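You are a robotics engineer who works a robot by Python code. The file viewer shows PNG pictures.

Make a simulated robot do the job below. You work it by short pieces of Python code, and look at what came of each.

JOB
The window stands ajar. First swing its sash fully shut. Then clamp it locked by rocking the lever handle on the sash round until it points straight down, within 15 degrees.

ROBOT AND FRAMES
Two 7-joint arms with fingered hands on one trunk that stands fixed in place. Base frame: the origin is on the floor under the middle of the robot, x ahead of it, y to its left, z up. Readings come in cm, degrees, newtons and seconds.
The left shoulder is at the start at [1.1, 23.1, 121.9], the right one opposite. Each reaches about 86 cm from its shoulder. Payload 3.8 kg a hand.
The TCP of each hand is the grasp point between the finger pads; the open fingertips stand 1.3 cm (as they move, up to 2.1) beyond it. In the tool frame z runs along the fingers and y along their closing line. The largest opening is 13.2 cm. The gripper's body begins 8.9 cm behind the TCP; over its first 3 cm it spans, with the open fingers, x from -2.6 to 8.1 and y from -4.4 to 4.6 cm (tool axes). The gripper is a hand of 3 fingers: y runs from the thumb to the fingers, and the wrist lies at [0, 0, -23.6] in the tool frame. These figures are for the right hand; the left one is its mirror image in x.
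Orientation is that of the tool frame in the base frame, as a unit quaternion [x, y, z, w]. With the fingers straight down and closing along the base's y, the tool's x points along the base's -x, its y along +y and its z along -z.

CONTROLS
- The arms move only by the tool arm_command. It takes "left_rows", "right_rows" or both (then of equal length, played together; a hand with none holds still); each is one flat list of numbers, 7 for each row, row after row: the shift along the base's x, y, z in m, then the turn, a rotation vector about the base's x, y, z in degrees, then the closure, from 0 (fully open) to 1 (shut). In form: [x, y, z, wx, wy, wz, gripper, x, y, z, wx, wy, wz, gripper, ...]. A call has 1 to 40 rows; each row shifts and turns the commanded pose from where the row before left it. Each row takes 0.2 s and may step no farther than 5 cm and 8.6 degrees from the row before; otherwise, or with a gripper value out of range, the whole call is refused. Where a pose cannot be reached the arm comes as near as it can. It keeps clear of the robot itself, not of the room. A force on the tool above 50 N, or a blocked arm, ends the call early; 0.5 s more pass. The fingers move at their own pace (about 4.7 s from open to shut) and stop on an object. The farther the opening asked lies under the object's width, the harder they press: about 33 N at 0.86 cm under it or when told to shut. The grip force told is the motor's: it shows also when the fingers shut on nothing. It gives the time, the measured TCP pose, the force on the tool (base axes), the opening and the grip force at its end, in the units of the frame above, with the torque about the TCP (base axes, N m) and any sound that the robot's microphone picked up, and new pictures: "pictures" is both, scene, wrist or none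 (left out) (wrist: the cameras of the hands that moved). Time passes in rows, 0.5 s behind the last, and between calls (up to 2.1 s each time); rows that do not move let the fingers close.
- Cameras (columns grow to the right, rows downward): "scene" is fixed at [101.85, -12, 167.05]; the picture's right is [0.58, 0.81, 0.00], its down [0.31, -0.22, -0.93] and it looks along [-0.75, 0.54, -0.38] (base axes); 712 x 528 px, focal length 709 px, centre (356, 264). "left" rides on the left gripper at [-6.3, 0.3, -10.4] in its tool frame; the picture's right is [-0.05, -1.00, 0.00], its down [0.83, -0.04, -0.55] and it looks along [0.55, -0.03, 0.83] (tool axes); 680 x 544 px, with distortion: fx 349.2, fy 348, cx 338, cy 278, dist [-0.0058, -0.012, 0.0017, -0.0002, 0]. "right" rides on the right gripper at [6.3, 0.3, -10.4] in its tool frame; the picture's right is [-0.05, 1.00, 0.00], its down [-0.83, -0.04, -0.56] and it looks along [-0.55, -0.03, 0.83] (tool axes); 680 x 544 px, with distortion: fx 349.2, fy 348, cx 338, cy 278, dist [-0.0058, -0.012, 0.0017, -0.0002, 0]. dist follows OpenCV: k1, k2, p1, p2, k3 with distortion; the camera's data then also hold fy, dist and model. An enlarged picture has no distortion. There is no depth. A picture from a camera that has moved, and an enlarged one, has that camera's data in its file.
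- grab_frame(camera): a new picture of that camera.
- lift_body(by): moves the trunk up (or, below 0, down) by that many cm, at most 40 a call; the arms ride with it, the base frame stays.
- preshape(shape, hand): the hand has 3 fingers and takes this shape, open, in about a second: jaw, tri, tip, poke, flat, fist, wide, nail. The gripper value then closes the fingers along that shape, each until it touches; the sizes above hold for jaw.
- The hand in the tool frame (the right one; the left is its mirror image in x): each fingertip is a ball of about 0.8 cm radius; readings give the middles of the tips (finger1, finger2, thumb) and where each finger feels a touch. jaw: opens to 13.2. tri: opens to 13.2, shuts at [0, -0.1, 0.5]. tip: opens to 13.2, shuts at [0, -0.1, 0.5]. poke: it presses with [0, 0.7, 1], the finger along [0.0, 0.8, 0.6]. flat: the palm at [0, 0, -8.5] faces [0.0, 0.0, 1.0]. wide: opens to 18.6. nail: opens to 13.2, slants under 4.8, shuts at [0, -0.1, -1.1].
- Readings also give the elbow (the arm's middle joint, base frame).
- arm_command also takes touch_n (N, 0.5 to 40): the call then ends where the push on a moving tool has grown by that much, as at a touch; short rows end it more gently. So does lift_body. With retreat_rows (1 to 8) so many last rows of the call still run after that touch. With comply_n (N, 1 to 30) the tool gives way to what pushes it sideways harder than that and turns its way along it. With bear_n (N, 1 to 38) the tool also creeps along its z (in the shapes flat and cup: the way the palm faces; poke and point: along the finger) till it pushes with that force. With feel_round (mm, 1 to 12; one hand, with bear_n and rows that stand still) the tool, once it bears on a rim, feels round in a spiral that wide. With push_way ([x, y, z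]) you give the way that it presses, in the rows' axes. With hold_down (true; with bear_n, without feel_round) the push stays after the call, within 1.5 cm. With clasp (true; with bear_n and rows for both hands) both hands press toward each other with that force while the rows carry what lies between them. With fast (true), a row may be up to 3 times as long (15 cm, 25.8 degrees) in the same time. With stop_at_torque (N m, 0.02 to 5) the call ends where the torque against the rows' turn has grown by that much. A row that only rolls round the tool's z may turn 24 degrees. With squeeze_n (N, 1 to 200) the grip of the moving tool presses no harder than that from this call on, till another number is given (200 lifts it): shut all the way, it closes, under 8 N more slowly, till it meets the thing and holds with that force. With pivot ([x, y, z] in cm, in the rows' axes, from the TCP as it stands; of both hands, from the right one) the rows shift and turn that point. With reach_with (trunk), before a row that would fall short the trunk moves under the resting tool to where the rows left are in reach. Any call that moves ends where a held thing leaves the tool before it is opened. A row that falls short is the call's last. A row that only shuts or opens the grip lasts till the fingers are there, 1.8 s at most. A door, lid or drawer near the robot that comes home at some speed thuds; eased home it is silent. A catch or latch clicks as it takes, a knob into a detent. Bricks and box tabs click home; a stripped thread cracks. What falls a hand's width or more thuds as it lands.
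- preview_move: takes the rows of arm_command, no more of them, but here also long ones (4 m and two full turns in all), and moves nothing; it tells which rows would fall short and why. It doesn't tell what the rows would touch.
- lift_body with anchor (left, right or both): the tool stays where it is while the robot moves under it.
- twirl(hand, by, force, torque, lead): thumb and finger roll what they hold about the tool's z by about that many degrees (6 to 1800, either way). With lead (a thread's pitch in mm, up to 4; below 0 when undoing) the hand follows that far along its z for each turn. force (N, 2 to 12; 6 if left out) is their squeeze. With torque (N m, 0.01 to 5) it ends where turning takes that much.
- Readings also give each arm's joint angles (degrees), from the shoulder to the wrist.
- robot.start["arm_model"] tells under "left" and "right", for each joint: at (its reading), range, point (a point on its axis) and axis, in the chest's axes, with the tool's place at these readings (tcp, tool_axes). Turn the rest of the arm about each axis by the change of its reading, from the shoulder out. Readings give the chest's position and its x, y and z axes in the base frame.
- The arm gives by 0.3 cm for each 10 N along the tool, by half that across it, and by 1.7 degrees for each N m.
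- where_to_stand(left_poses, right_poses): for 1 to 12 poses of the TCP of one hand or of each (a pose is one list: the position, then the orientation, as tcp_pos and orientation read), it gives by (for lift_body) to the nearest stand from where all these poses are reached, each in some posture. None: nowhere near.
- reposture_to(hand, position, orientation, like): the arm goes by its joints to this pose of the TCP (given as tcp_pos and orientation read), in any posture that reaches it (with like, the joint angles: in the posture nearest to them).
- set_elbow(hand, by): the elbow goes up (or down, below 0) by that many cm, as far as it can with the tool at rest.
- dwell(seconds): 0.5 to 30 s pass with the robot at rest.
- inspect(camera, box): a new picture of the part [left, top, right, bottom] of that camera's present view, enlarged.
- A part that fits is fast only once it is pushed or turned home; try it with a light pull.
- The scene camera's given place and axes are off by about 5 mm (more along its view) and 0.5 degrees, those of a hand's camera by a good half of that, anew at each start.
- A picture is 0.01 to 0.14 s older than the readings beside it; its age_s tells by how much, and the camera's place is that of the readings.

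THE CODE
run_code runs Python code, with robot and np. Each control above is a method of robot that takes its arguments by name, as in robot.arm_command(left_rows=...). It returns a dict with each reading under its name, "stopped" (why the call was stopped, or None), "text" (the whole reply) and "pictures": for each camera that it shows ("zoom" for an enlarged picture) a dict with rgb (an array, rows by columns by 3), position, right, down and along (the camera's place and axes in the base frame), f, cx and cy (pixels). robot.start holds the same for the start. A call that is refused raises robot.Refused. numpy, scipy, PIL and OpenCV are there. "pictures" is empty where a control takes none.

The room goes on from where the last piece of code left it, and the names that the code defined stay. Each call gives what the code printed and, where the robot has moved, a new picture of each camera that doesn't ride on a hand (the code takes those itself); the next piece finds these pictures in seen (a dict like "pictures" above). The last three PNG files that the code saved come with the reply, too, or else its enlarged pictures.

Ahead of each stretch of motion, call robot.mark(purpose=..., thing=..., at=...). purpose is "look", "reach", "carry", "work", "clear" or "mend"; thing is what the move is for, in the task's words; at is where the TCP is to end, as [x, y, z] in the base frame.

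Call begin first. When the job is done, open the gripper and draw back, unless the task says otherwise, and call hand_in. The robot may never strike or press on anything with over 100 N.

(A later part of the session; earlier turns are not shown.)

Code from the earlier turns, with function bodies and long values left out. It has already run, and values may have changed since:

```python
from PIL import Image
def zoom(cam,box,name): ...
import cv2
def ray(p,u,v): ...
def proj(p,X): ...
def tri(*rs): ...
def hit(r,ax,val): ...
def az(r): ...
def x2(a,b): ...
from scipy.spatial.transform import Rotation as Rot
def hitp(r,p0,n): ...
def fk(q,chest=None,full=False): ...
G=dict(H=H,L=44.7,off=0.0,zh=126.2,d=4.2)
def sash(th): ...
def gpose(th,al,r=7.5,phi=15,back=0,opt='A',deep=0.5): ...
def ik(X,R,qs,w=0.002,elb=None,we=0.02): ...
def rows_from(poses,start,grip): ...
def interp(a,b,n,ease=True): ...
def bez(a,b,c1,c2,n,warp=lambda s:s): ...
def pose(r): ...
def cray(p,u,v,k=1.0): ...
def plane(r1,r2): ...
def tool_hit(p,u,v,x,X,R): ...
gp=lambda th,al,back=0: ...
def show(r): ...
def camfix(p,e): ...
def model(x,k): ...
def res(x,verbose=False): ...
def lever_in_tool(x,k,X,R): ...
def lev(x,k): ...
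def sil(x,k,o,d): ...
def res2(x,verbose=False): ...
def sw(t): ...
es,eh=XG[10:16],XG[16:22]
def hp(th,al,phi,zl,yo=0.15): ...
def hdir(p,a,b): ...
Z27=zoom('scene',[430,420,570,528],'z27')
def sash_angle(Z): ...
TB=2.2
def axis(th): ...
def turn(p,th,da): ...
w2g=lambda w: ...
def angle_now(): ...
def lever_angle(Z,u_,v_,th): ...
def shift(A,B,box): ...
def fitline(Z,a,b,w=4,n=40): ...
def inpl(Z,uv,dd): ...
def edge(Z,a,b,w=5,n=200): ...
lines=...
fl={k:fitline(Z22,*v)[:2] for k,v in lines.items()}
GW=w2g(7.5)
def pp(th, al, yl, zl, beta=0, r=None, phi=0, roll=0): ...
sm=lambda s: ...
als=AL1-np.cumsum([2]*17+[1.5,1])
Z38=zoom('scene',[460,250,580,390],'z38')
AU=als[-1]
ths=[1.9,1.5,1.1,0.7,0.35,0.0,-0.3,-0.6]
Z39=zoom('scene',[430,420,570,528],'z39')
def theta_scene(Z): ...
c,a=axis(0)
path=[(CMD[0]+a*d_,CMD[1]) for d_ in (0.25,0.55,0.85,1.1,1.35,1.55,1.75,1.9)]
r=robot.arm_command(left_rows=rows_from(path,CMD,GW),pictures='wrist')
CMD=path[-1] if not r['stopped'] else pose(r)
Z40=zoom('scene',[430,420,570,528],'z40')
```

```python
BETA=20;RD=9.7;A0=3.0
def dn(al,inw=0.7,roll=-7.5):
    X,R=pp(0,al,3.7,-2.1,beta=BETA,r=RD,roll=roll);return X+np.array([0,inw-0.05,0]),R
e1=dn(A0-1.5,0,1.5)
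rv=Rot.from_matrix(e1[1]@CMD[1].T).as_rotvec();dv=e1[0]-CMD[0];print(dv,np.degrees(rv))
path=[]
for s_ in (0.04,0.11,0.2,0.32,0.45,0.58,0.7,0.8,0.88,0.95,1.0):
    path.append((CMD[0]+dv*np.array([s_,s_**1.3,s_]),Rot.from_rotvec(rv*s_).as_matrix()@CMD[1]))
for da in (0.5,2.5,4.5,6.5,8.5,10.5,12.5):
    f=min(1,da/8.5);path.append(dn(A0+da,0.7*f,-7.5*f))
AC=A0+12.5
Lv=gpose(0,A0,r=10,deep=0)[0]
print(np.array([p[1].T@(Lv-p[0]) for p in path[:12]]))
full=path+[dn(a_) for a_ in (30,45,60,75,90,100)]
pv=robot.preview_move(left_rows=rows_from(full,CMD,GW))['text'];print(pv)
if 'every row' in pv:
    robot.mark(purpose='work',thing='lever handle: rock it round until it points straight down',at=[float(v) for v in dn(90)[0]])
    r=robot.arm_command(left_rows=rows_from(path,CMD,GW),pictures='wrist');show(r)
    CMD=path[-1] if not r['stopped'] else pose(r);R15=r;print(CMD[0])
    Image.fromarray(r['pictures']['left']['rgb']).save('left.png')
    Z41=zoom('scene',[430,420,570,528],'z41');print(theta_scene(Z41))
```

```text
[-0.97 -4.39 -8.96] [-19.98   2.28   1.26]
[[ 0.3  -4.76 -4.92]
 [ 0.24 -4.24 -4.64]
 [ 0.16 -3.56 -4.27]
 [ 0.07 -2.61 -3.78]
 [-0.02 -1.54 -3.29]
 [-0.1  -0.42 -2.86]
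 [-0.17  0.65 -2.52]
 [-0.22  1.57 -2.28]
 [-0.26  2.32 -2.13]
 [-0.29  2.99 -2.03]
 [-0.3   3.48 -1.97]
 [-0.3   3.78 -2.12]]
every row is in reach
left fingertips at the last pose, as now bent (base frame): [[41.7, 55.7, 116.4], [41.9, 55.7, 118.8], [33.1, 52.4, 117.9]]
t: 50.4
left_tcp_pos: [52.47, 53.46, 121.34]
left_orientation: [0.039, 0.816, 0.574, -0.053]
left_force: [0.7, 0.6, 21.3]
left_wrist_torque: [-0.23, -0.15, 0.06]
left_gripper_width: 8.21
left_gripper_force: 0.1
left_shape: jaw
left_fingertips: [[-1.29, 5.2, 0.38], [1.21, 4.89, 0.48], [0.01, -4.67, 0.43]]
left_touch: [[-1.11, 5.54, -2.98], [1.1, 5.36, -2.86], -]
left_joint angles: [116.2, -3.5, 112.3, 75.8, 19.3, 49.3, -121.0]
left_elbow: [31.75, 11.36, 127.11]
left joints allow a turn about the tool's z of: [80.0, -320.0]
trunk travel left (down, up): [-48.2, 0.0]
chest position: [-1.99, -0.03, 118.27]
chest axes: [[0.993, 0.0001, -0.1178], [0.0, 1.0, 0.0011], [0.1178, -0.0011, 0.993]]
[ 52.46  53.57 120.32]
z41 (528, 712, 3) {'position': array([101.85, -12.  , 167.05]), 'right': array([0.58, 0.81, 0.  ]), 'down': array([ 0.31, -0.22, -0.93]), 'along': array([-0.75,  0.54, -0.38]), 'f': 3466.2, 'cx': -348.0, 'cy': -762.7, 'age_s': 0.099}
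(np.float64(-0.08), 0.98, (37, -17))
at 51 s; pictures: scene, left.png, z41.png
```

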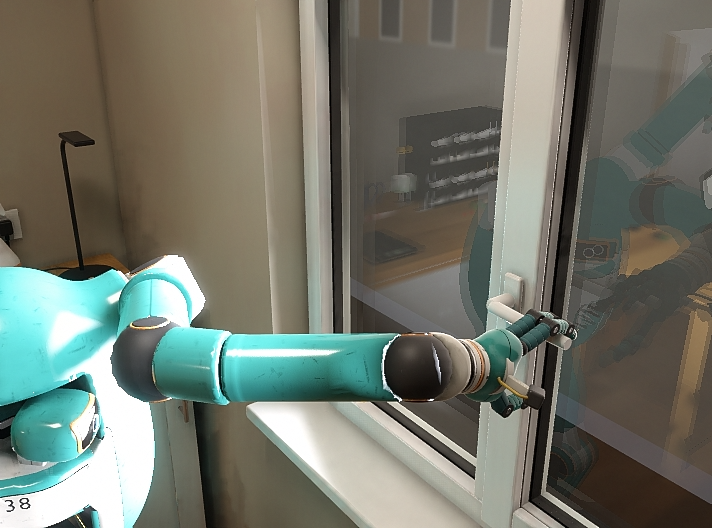

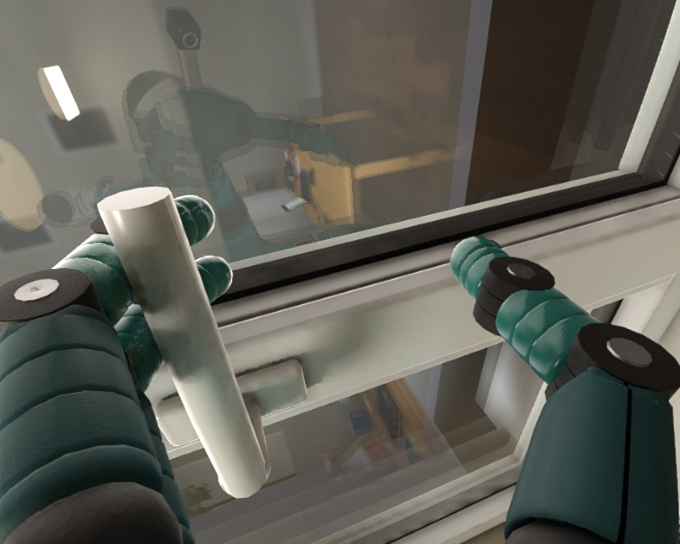

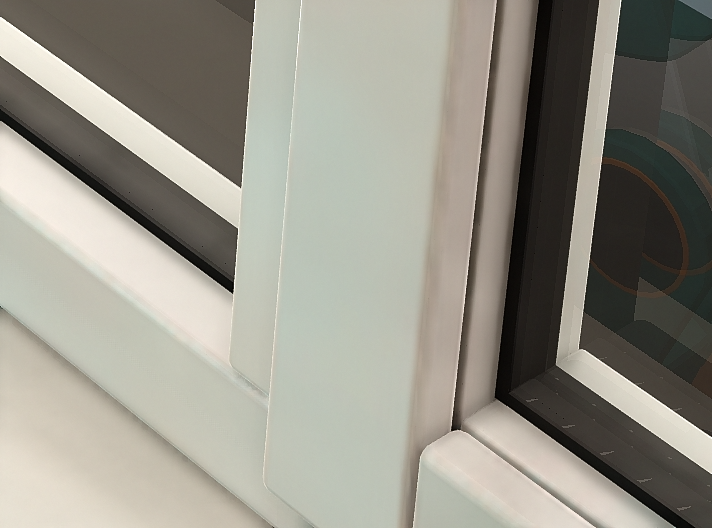

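```python
steps=np.r_[1.5,2,2.5,[3]*26,2.2,1.4,0.9];A=AC+np.cumsum(steps);print(A[-1],len(A))
path=[]
for a_ in A:
    f=min(1,(a_-AC)/8);RD=9.7+0.3*f
    path.append(dn(a_,0.7+0.25*f-0.8*sm((a_-48)/24),-7.5-5*f))
pv=robot.preview_move(left_rows=rows_from(path,CMD,GW))['text'];print(pv)
if 'every row' in pv:
    robot.mark(purpose='work',thing='lever handle: rock it round until it points straight down',at=[float(v) for v in path[-1][0]])
    r=robot.arm_command(left_rows=rows_from(path,CMD,GW),pictures='wrist');show(r)
    CMD=path[-1] if not r['stopped'] else pose(r);R16=r;print(CMD[0])
    Image.fromarray(r['pictures']['left']['rgb']).save('left.png')
    Z42=zoom('scene',[430,420,570,528],'z42');print(theta_scene(Z42))
    Z43=zoom('scene',[440,260,580,410],'z43')
```

```text
104.00000000000001 32
every row is in reach
left fingertips at the last pose, as now bent (base frame): [[41.5, 55.2, 116.2], [41.3, 55.2, 118.6], [32.4, 51.9, 117.6]]
t: 56.4
left_tcp_pos: [43.46, 53.4, 117.05]
left_orientation: [0.355, 0.651, 0.473, -0.476]
left_force: [23.4, 9.4, 1.5]
left_wrist_torque: [-0.1, 0.37, 0.1]
left_gripper_width: 7.97
left_gripper_force: 0.0
left_shape: jaw
left_fingertips: [[-1.17, 3.75, 0.55], [1.16, 5.17, 0.53], [0.04, -5.24, 0.41]]
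left_touch: [[-1.22, 4.42, -2.3], [1.64, 5.45, 1.43], -]
left_joint angles: [112.7, -11.1, 119.9, 89.6, -3.9, 51.0, -158.7]
left_elbow: [30.92, 8.19, 123.18]
left joints allow a turn about the tool's z of: [30.0, -360.0]
trunk travel left (down, up): [-48.2, 0.0]
chest position: [-1.59, 0.19, 118.36]
chest axes: [[0.9929, -0.0001, -0.1188], [-0.0001, 1.0, -0.0015], [0.1188, 0.0015, 0.9929]]
stops so far: 1, the hardest at 50 N
stopped in row 26 (left hand): the force on the tool passed its limit at 50 N (the readings are from after the stop); the commanded pose is now the measured one
[ 43.46  53.4  117.05]
z42 (528, 712, 3) {'position': array([101.85, -12.  , 167.05]), 'right': array([0.58, 0.81, 0.  ]), 'down': array([ 0.31, -0.22, -0.93]), 'along': array([-0.75,  0.54, -0.38]), 'f': 3466.2, 'cx': -348.0, 'cy': -762.7, 'age_s': 0.088}
(np.float64(0.14), 0.98, (33, -16))
z43 (528, 712, 3) {'position': array([101.85, -12.  , 167.05]), 'right': array([0.58, 0.81, 0.  ]), 'down': array([ 0.31, -0.22, -0.93]), 'along': array([-0.75,  0.54, -0.38]), 'f': 2495.7, 'cx': -186.1, 'cy': 14.1, 'age_s': 0.088}
at 57 s; hardest force stop 50 N; pictures: scene, left.png, z42.png, z43.png
```

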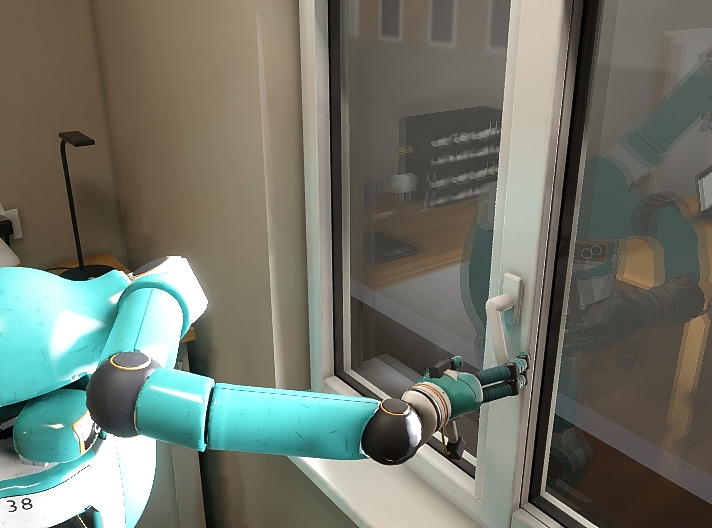

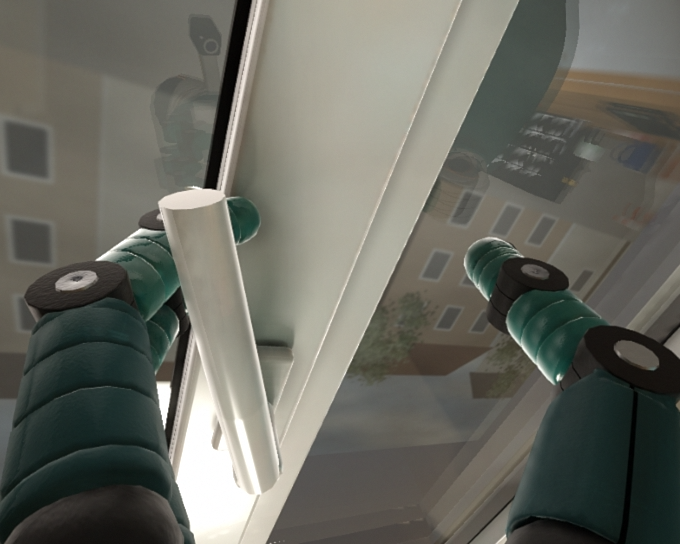

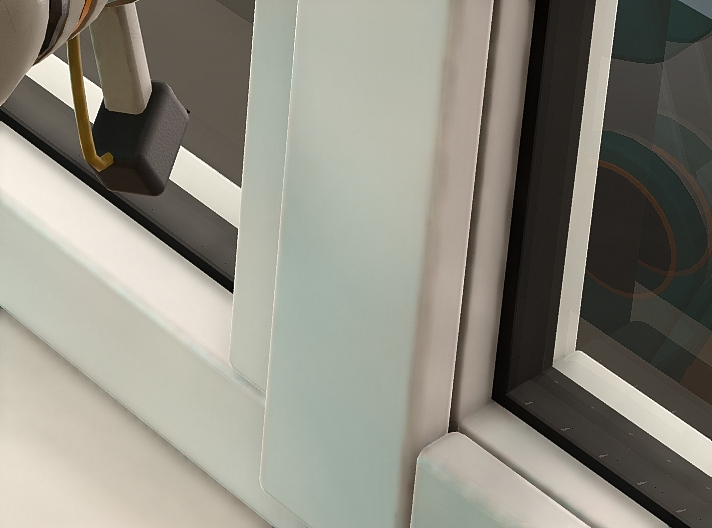

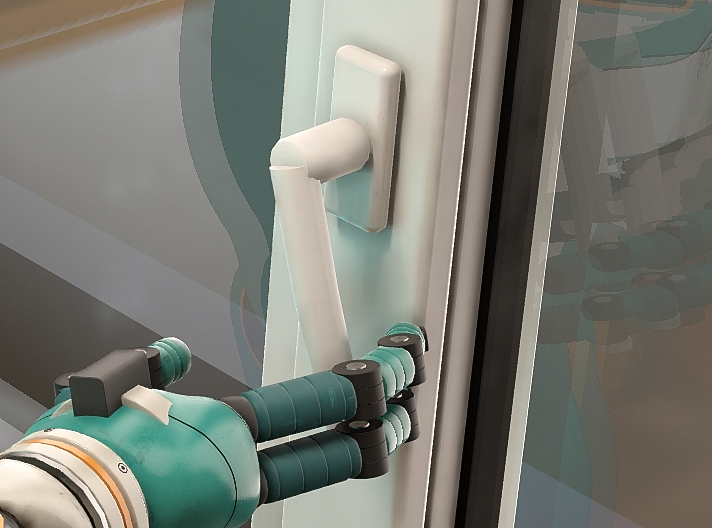

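```python
r=robot.dwell(seconds=0.5);show(r);R17=r
for r_ in (R16,R17):
    X,R=pose(r_);print(R.T)
    print([None if t is None else X+R@np.array(t) for t in r_.get('left_touch',[])],[X+R@np.array(t) for t in r_['left_fingertips']])
Z44=zoom('left',[120,150,300,294],'z44')
Z45=zoom('left',[170,390,330,518],'z45')
Z46=zoom('scene',[470,330,560,410],'z46')
```

```text
t: 57.6
left_tcp_pos: [43.21, 53.25, 116.97]
left_orientation: [0.359, 0.648, 0.473, -0.477]
left_force: [15.9, 5.2, 1.1]
left_mean force: [16.74, 6.32, 0.9]
left_wrist_torque: [-0.16, 0.42, -0.22]
left_gripper_width: 8.56
left_gripper_force: 0.0
left_shape: jaw
left_fingertips: [[-1.23, 4.87, 0.56], [1.15, 5.29, 0.52], [0.04, -5.24, 0.41]]
left_touch: [-, [1.54, 5.59, 1.46], -]
left_joint angles: [112.8, -11.6, 120.1, 90.7, -4.1, 50.0, -159.0]
left_elbow: [30.49, 7.91, 123.55]
trunk travel left (down, up): [-48.2, 0.0]
chest position: [-1.65, 0.04, 118.42]
chest axes: [[0.9931, -0.0001, -0.1174], [0.0, 1.0, -0.0006], [0.1174, 0.0006, 0.9931]]
stops so far: 1, the hardest at 50 N
[[-0.29  0.01  0.96]
 [ 0.91  0.3   0.28]
 [-0.28  0.95 -0.1 ]]
[array([ 48.51,  52.52, 117.34]), array([ 47.54,  56.42, 119.99]), None] [array([ 47.07,  55.04, 116.92]), array([ 47.68,  55.47, 119.54]), array([ 38.55,  52.22, 115.59])]
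[[-0.29  0.01  0.96]
 [ 0.92  0.29  0.27]
 [-0.28  0.96 -0.1 ]]
[None, array([ 47.48,  56.31, 119.81]), None] [array([ 47.87,  55.2 , 117.05]), array([ 47.58,  55.32, 119.45]), array([ 38.28,  52.1 , 115.55])]
z44 (545, 680, 3) {'position': array([ 48.11,  43.46, 112.25]), 'right': array([-0.9 , -0.3 , -0.32]), 'down': array([-0.12, -0.53,  0.84]), 'along': array([-0.42,  0.79,  0.44]), 'f': 1306.1, 'cx': 821.8, 'cy': 485.3, 'age_s': 0.018}
z45 (545, 680, 3) {'position': array([ 48.11,  43.46, 112.25]), 'right': array([-0.9 , -0.3 , -0.32]), 'down': array([-0.12, -0.53,  0.84]), 'along': array([-0.42,  0.79,  0.44]), 'f': 1464.3, 'cx': 711.6, 'cy': -471.0, 'age_s': 0.018}
z46 (528, 712, 3) {'position': array([101.85, -12.  , 167.05]), 'right': array([0.58, 0.81, 0.  ]), 'down': array([ 0.31, -0.22, -0.93]), 'along': array([-0.75,  0.54, -0.38]), 'f': 4679.4, 'cx': -693.4, 'cy': -435.6, 'age_s': 0.066}
at 58 s; pictures: scene, z44.png, z45.png, z46.png
```

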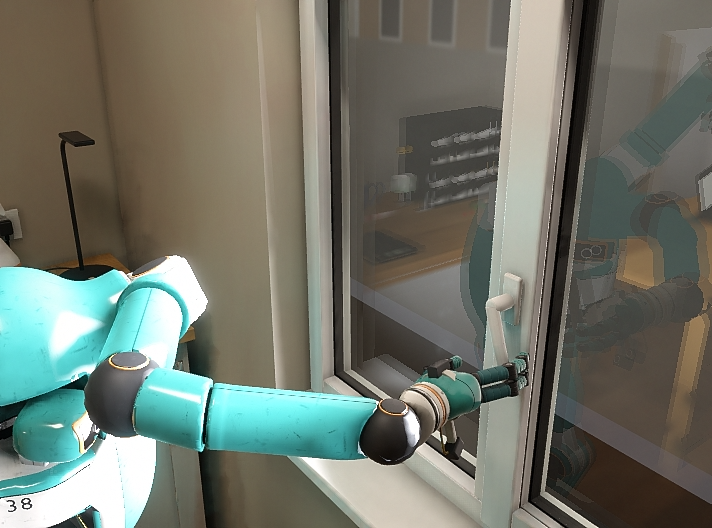

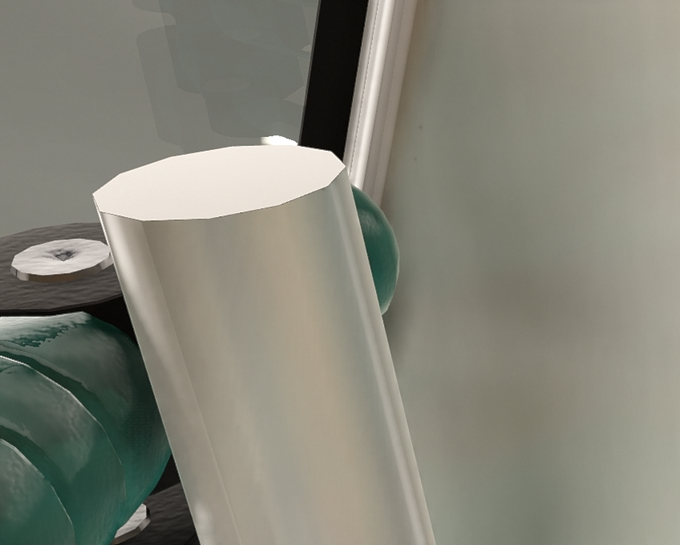

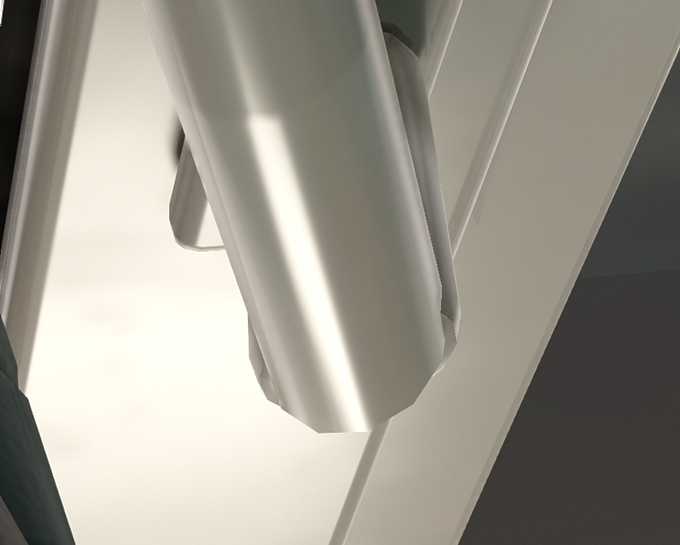

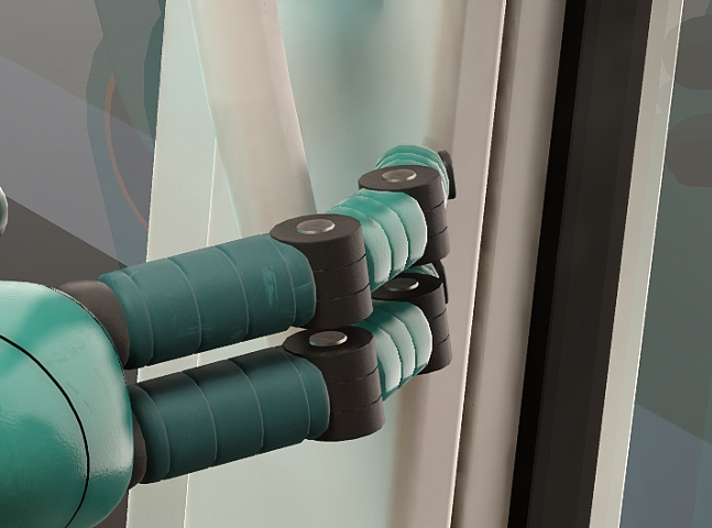

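```python
c,a=axis(0.1)
Tt=hitp(ray(camfix(Z44,eh),219,182),c,a);Nn=hitp(ray(camfix(Z45,eh),353,345),c,a);d=Tt-Nn;print(Tt,Nn,np.degrees(np.arctan2(-d[2],d[0])))
CMD=pose(R17);RD=10.0;GW2=w2g(8.5)
e2=dn(67.5,-1.1,5);dv=e2[0]-CMD[0];rv=Rot.from_matrix(e2[1]@CMD[1].T).as_rotvec();print(dv,np.degrees(rv))
path=[(CMD[0]+dv*np.array([sx,sy,sy]),Rot.from_rotvec(rv*sy).as_matrix()@CMD[1]) for sx,sy in ((0.5,0.08),(0.95,0.3),(1.1,0.65),(1,0.95))]
for a_ in (69.5,72,74.5,77,79.5,82,84.5,87,89.5,92,94.5,97,99,100.7,102):
    path.append(dn(a_,-1.1,5-14*min(1,(a_-67.5)/14)))
pv=robot.preview_move(left_rows=rows_from(path,CMD,GW2));print(pv['text'])
print([path[-1][0]+path[-1][1]@np.array(t) for t in R17['left_fingertips']])
```

```text
[ 48.19  52.25 115.66] [ 43.89  52.24 127.41] 69.91461293774825
[ 0.31 -1.48 -0.4 ] [-0.07 -0.79  2.96]
every row is in reach
left fingertips at the last pose, as now bent (base frame): [[40.7, 54.0, 116.5], [41.1, 54.1, 118.9], [31.3, 50.2, 118.0]]
[array([ 41.74,  53.96, 116.05]), array([ 42.28,  54.06, 118.41]), array([ 32.37,  50.36, 117.81])]
at 58 s; pictures: scene
```

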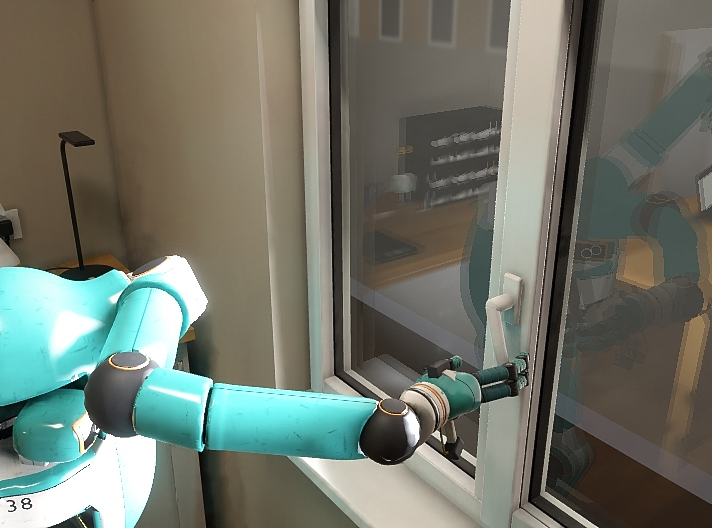

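```python
def dn2(al,roll):return pp(0.05,al,5.25,-0.9,beta=17,r=9.9,roll=roll)
e2=dn2(68.5,4);dv=e2[0]-CMD[0];rv=Rot.from_matrix(e2[1]@CMD[1].T).as_rotvec();print(dv,np.degrees(rv))
path=[(CMD[0]+dv*np.array([sx,sy,sx]),Rot.from_rotvec(rv*sy).as_matrix()@CMD[1]) for sx,sy in ((0,0.05),(0,0.25),(0.05,0.55),(0.18,0.85),(0.36,1),(0.56,1),(0.78,1),(1,1))]
for a_ in (70.5,72.5,74.5,77,79.5,82,84.5,87,89.5,92,94.5,96.7,98.6,100):
    path.append(dn2(a_,4-12*min(1,(a_-68.5)/12)))
print([e2[0]+e2[1]@np.array(t) for t in robot.start['left_fingertips']])
print([path[-1][0]+path[-1][1]@np.array(t) for t in robot.start['left_fingertips']])
pv=robot.preview_move(left_rows=rows_from(path,CMD,0))['text'];print(pv)
if 'every row' in pv:
    robot.mark(purpose='mend',thing='lever handle: free the fingertip from the stile and finish the turn to straight down',at=[float(v) for v in path[-1][0]])
    r=robot.arm_command(left_rows=rows_from(path,CMD,0),pictures='wrist');show(r)
    CMD=path[-1] if not r['stopped'] else pose(r);R18=r;print(CMD[0])
    X,R=pose(r);print([None if t is None else X+R@np.array(t) for t in r.get('left_touch',[])])
    Image.fromarray(r['pictures']['left']['rgb']).save('left.png')
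    Z47=zoom('scene',[430,420,570,528],'z47');print(theta_scene(Z47))
    Z48=zoom('scene',[440,260,580,410],'z48')
```

```text
[-0.92 -1.75 -0.7 ] [ 0.81 -0.81  0.14]
[array([ 49.24,  54.18, 117.15]), array([ 48.51,  54.18, 119.5 ]), array([ 35.37,  49.7 , 114.04])]
[array([ 43.55,  54.17, 116.01]), array([ 43.65,  54.17, 118.47]), array([ 29.43,  49.7 , 117.72])]
every row is in reach
left fingertips at the last pose, as now bent (base frame): [[40.0, 53.5, 116.5], [40.5, 53.6, 118.9], [30.5, 50.2, 117.9]]
t: 63.6
left_tcp_pos: [38.21, 51.37, 118.19]
left_orientation: [-0.417, -0.566, -0.432, 0.566]
left_force: [44.5, 8.7, 11.8]
left_wrist_torque: [0.06, -0.77, 0.19]
left_gripper_width: 13.18
left_gripper_force: 0.1
left_shape: jaw
left_fingertips: [[-1.19, 7.63, 0.46], [1.23, 7.71, 0.43], [0.02, -7.43, 0.41]]
left_touch: [[-1.13, 7.03, -1.16], [1.3, 7.02, -1.11], -]
left_joint angles: [120.9, -16.1, 130.5, 105.1, -21.4, 46.3, -157.4]
left_elbow: [28.34, 4.59, 125.31]
left joints allow a turn about the tool's z of: [30.0, -350.0]
trunk travel left (down, up): [-48.3, -0.1]
chest position: [-1.23, 0.09, 118.32]
chest axes: [[0.9924, -0.0001, -0.1235], [0.0, 1.0, -0.0004], [0.1235, 0.0004, 0.9924]]
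heard: thud
stops so far: 1, the hardest at 50 N
[ 36.7   51.49 117.5 ]
[array([ 45.3 ,  52.24, 117.16]), array([ 45.24,  52.25, 119.59]), None]
z47 (528, 712, 3) {'position': array([101.85, -12.  , 167.05]), 'right': array([0.58, 0.81, 0.  ]), 'down': array([ 0.31, -0.22, -0.93]), 'along': array([-0.75,  0.54, -0.38]), 'f': 3466.2, 'cx': -348.0, 'cy': -762.7, 'age_s': 0.071}
(np.float64(0.14), 0.98, (33, -16))
z48 (528, 712, 3) {'position': array([101.85, -12.  , 167.05]), 'right': array([0.58, 0.81, 0.  ]), 'down': array([ 0.31, -0.22, -0.93]), 'along': array([-0.75,  0.54, -0.38]), 'f': 2495.7, 'cx': -186.1, 'cy': 14.1, 'age_s': 0.071}
at 64 s; pictures: scene, left.png, z47.png, z48.png
```

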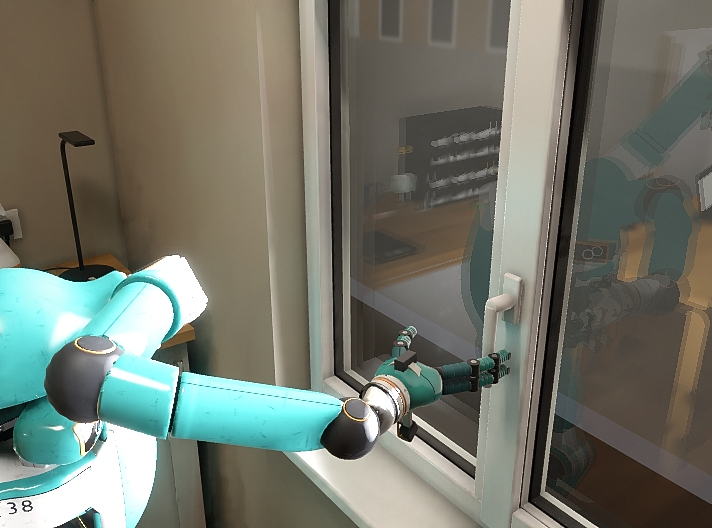

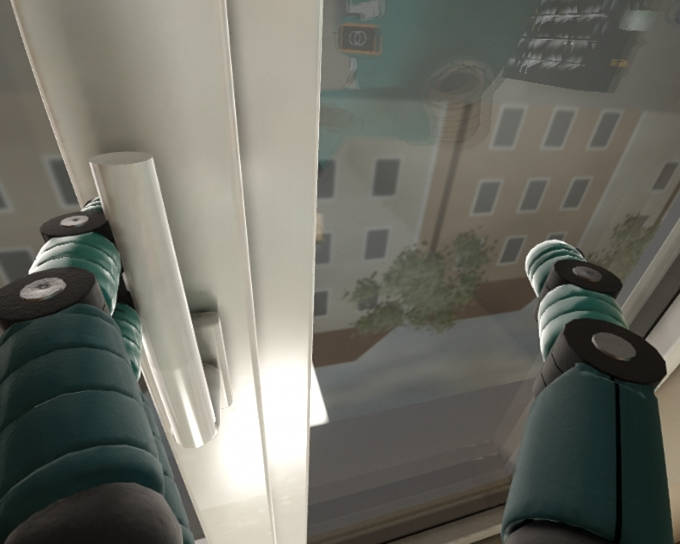

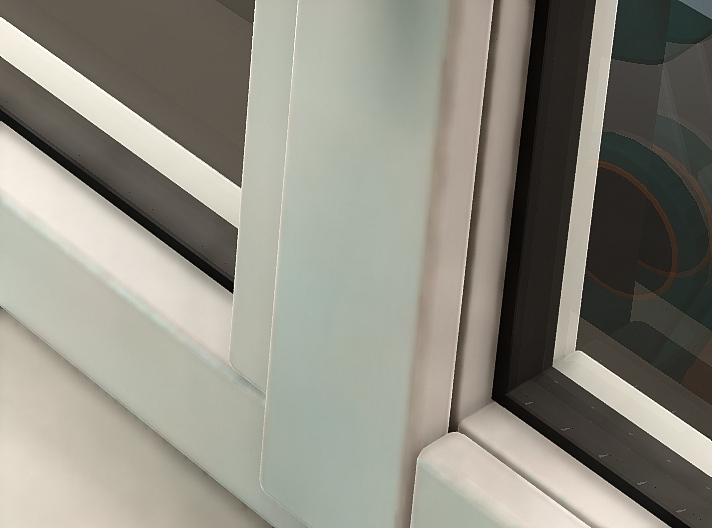

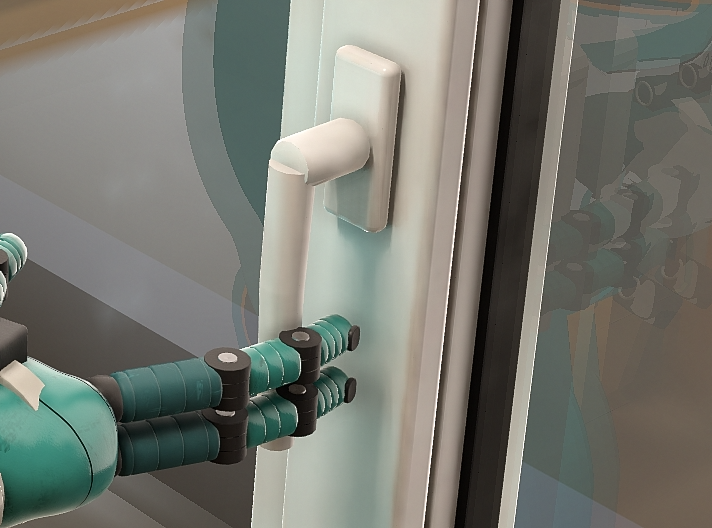

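```python
P18=R18['pictures']['left'];c,a=axis(0.1)
Tt=hitp(ray(camfix(P18,eh),122,158),c,a);Nn=hitp(ray(camfix(P18,eh),194,430),c,a);d=Tt-Nn;print('wrist',Tt,Nn,np.degrees(np.arctan2(-d[2],d[0])))
Tt=hitp(ray(camfix(Z48,es),276,442),c,a);Nn=hitp(ray(camfix(Z48,es),289,163),c,a);d=Tt-Nn;print('scene',Tt,Nn,np.degrees(np.arctan2(-d[2],d[0])))
# retreat: unload along the finger's normal, then draw back
X,R=CMD
offs=[(0.6,0,0.25),(1.4,0,0.55),(2.2,-0.1,0.7),(2.9,-0.6,0.7),(3.5,-1.7,0.7),(4.2,-3.3,0.7),(5,-5.3,0.7),(6,-7.5,0.7),(7,-9.6,0.7),(8,-11.4,0.7),(8.7,-12.6,0.7),(9,-13,0.7)]
RET=[(X+np.array(o),Rot.from_rotvec([0,0,-np.radians(8)*sm((i-3)/8)]).as_matrix()@R) for i,o in enumerate(offs)]
print(robot.preview_move(left_rows=rows_from(RET,CMD,0))['text'])
```

```text
wrist [ 44.13  52.24 115.05] [ 44.21  52.24 127.48] 90.37358820302353
scene [ 44.13  52.24 114.87] [ 43.71  52.24 126.91] 87.98801860536538
every row is in reach
left fingertips at the last pose, as now bent (base frame): [[52.0, 40.2, 117.2], [52.1, 40.2, 119.6], [37.1, 37.5, 118.6]]
at 64 s; pictures: scene
```

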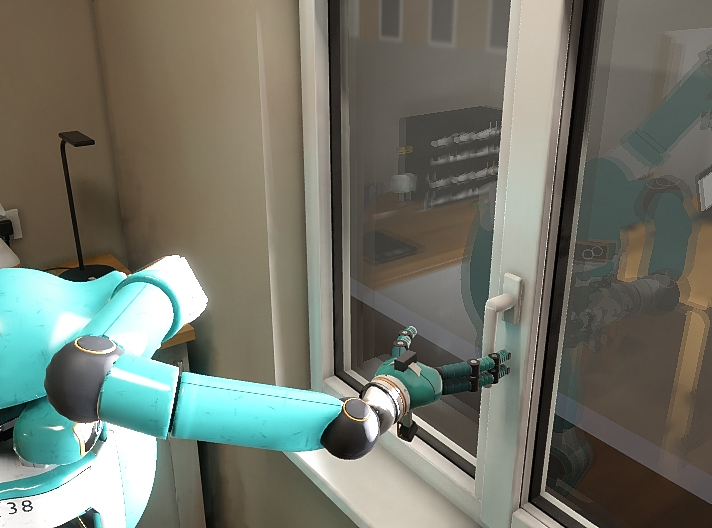

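```python
robot.mark(purpose='clear',thing='lever handle on the sash',at=[float(v) for v in RET[-1][0]])
r=robot.arm_command(left_rows=rows_from(RET,CMD,0),pictures='wrist');show(r);R19=r
Image.fromarray(r['pictures']['left']['rgb']).save('left.png')
Z49=robot.inspect(camera='scene',box=[430,420,570,528])['pictures']['zoom'];print(theta_scene(Z49))
for nm,a_,b_ in [('fixed gasket',(3,124),(228,290)),('sash gasket',(499,404),(660,521)),('sash spacer low',(558,370),(708,476))]:
    p,q,e=fitline(Z49,a_,b_);print(nm,e,round(hdir(camfix(Z49,es),p,q),2))
Z50=zoom('scene',[440,260,580,410],'z50')
Image.fromarray(robot.grab_frame(camera='right')['pictures']['right']['rgb']).save('right.png')
```

```text
t: 67.1
left_tcp_pos: [44.52, 38.56, 118.56]
left_orientation: [-0.452, -0.537, -0.454, 0.549]
left_force: [-0.2, -1.0, -0.3]
left_wrist_torque: [0.03, -0.04, 0.02]
left_gripper_width: 13.18
left_gripper_force: 0.0
left_shape: jaw
left_fingertips: [[-1.23, 7.42, 0.46], [1.2, 7.37, 0.63], [0.02, -7.43, 0.41]]
left_joint angles: [128.5, -24.0, 140.5, 91.8, -19.5, 64.5, -161.7]
left_elbow: [24.37, 0.15, 126.0]
left joints allow a turn about the tool's z of: [10.0, -330.0]
trunk travel left (down, up): [-48.3, -0.1]
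chest position: [-1.93, 0.04, 118.38]
chest axes: [[0.993, 0.0, -0.1181], [0.0, 1.0, 0.0], [0.1181, 0.0, 0.993]]
stops so far: 1, the hardest at 50 N
(np.float64(0.09), 0.98, (34, -16))
fixed gasket 0.05 0.02
sash gasket 0.06 0.19
sash spacer low 0.05 0.16
z50 (528, 712, 3) {'position': array([101.85, -12.  , 167.05]), 'right': array([0.58, 0.81, 0.  ]), 'down': array([ 0.31, -0.22, -0.93]), 'along': array([-0.75,  0.54, -0.38]), 'f': 2495.7, 'cx': -186.1, 'cy': 14.1, 'age_s': 0.114}
at 67 s; pictures: scene, left.png, z50.png, right.png
```

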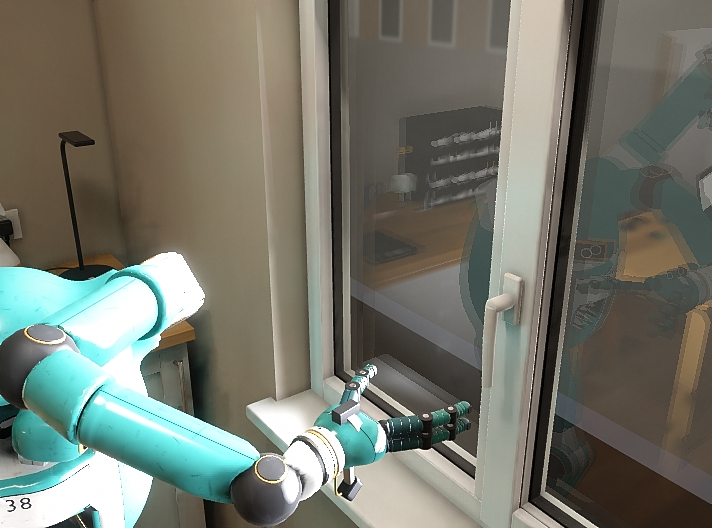

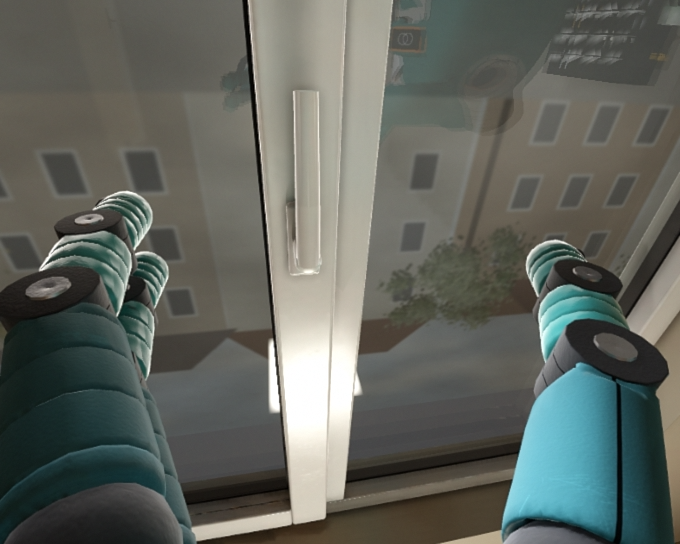

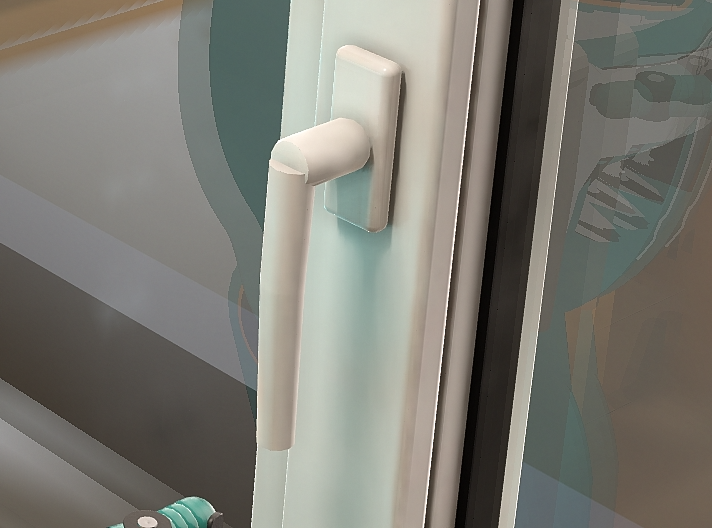

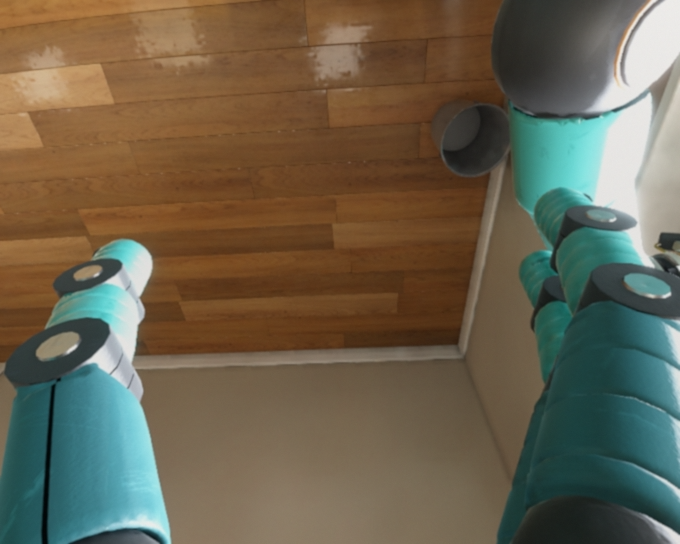

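Request:
hand_in()

```text
Handed in.
```

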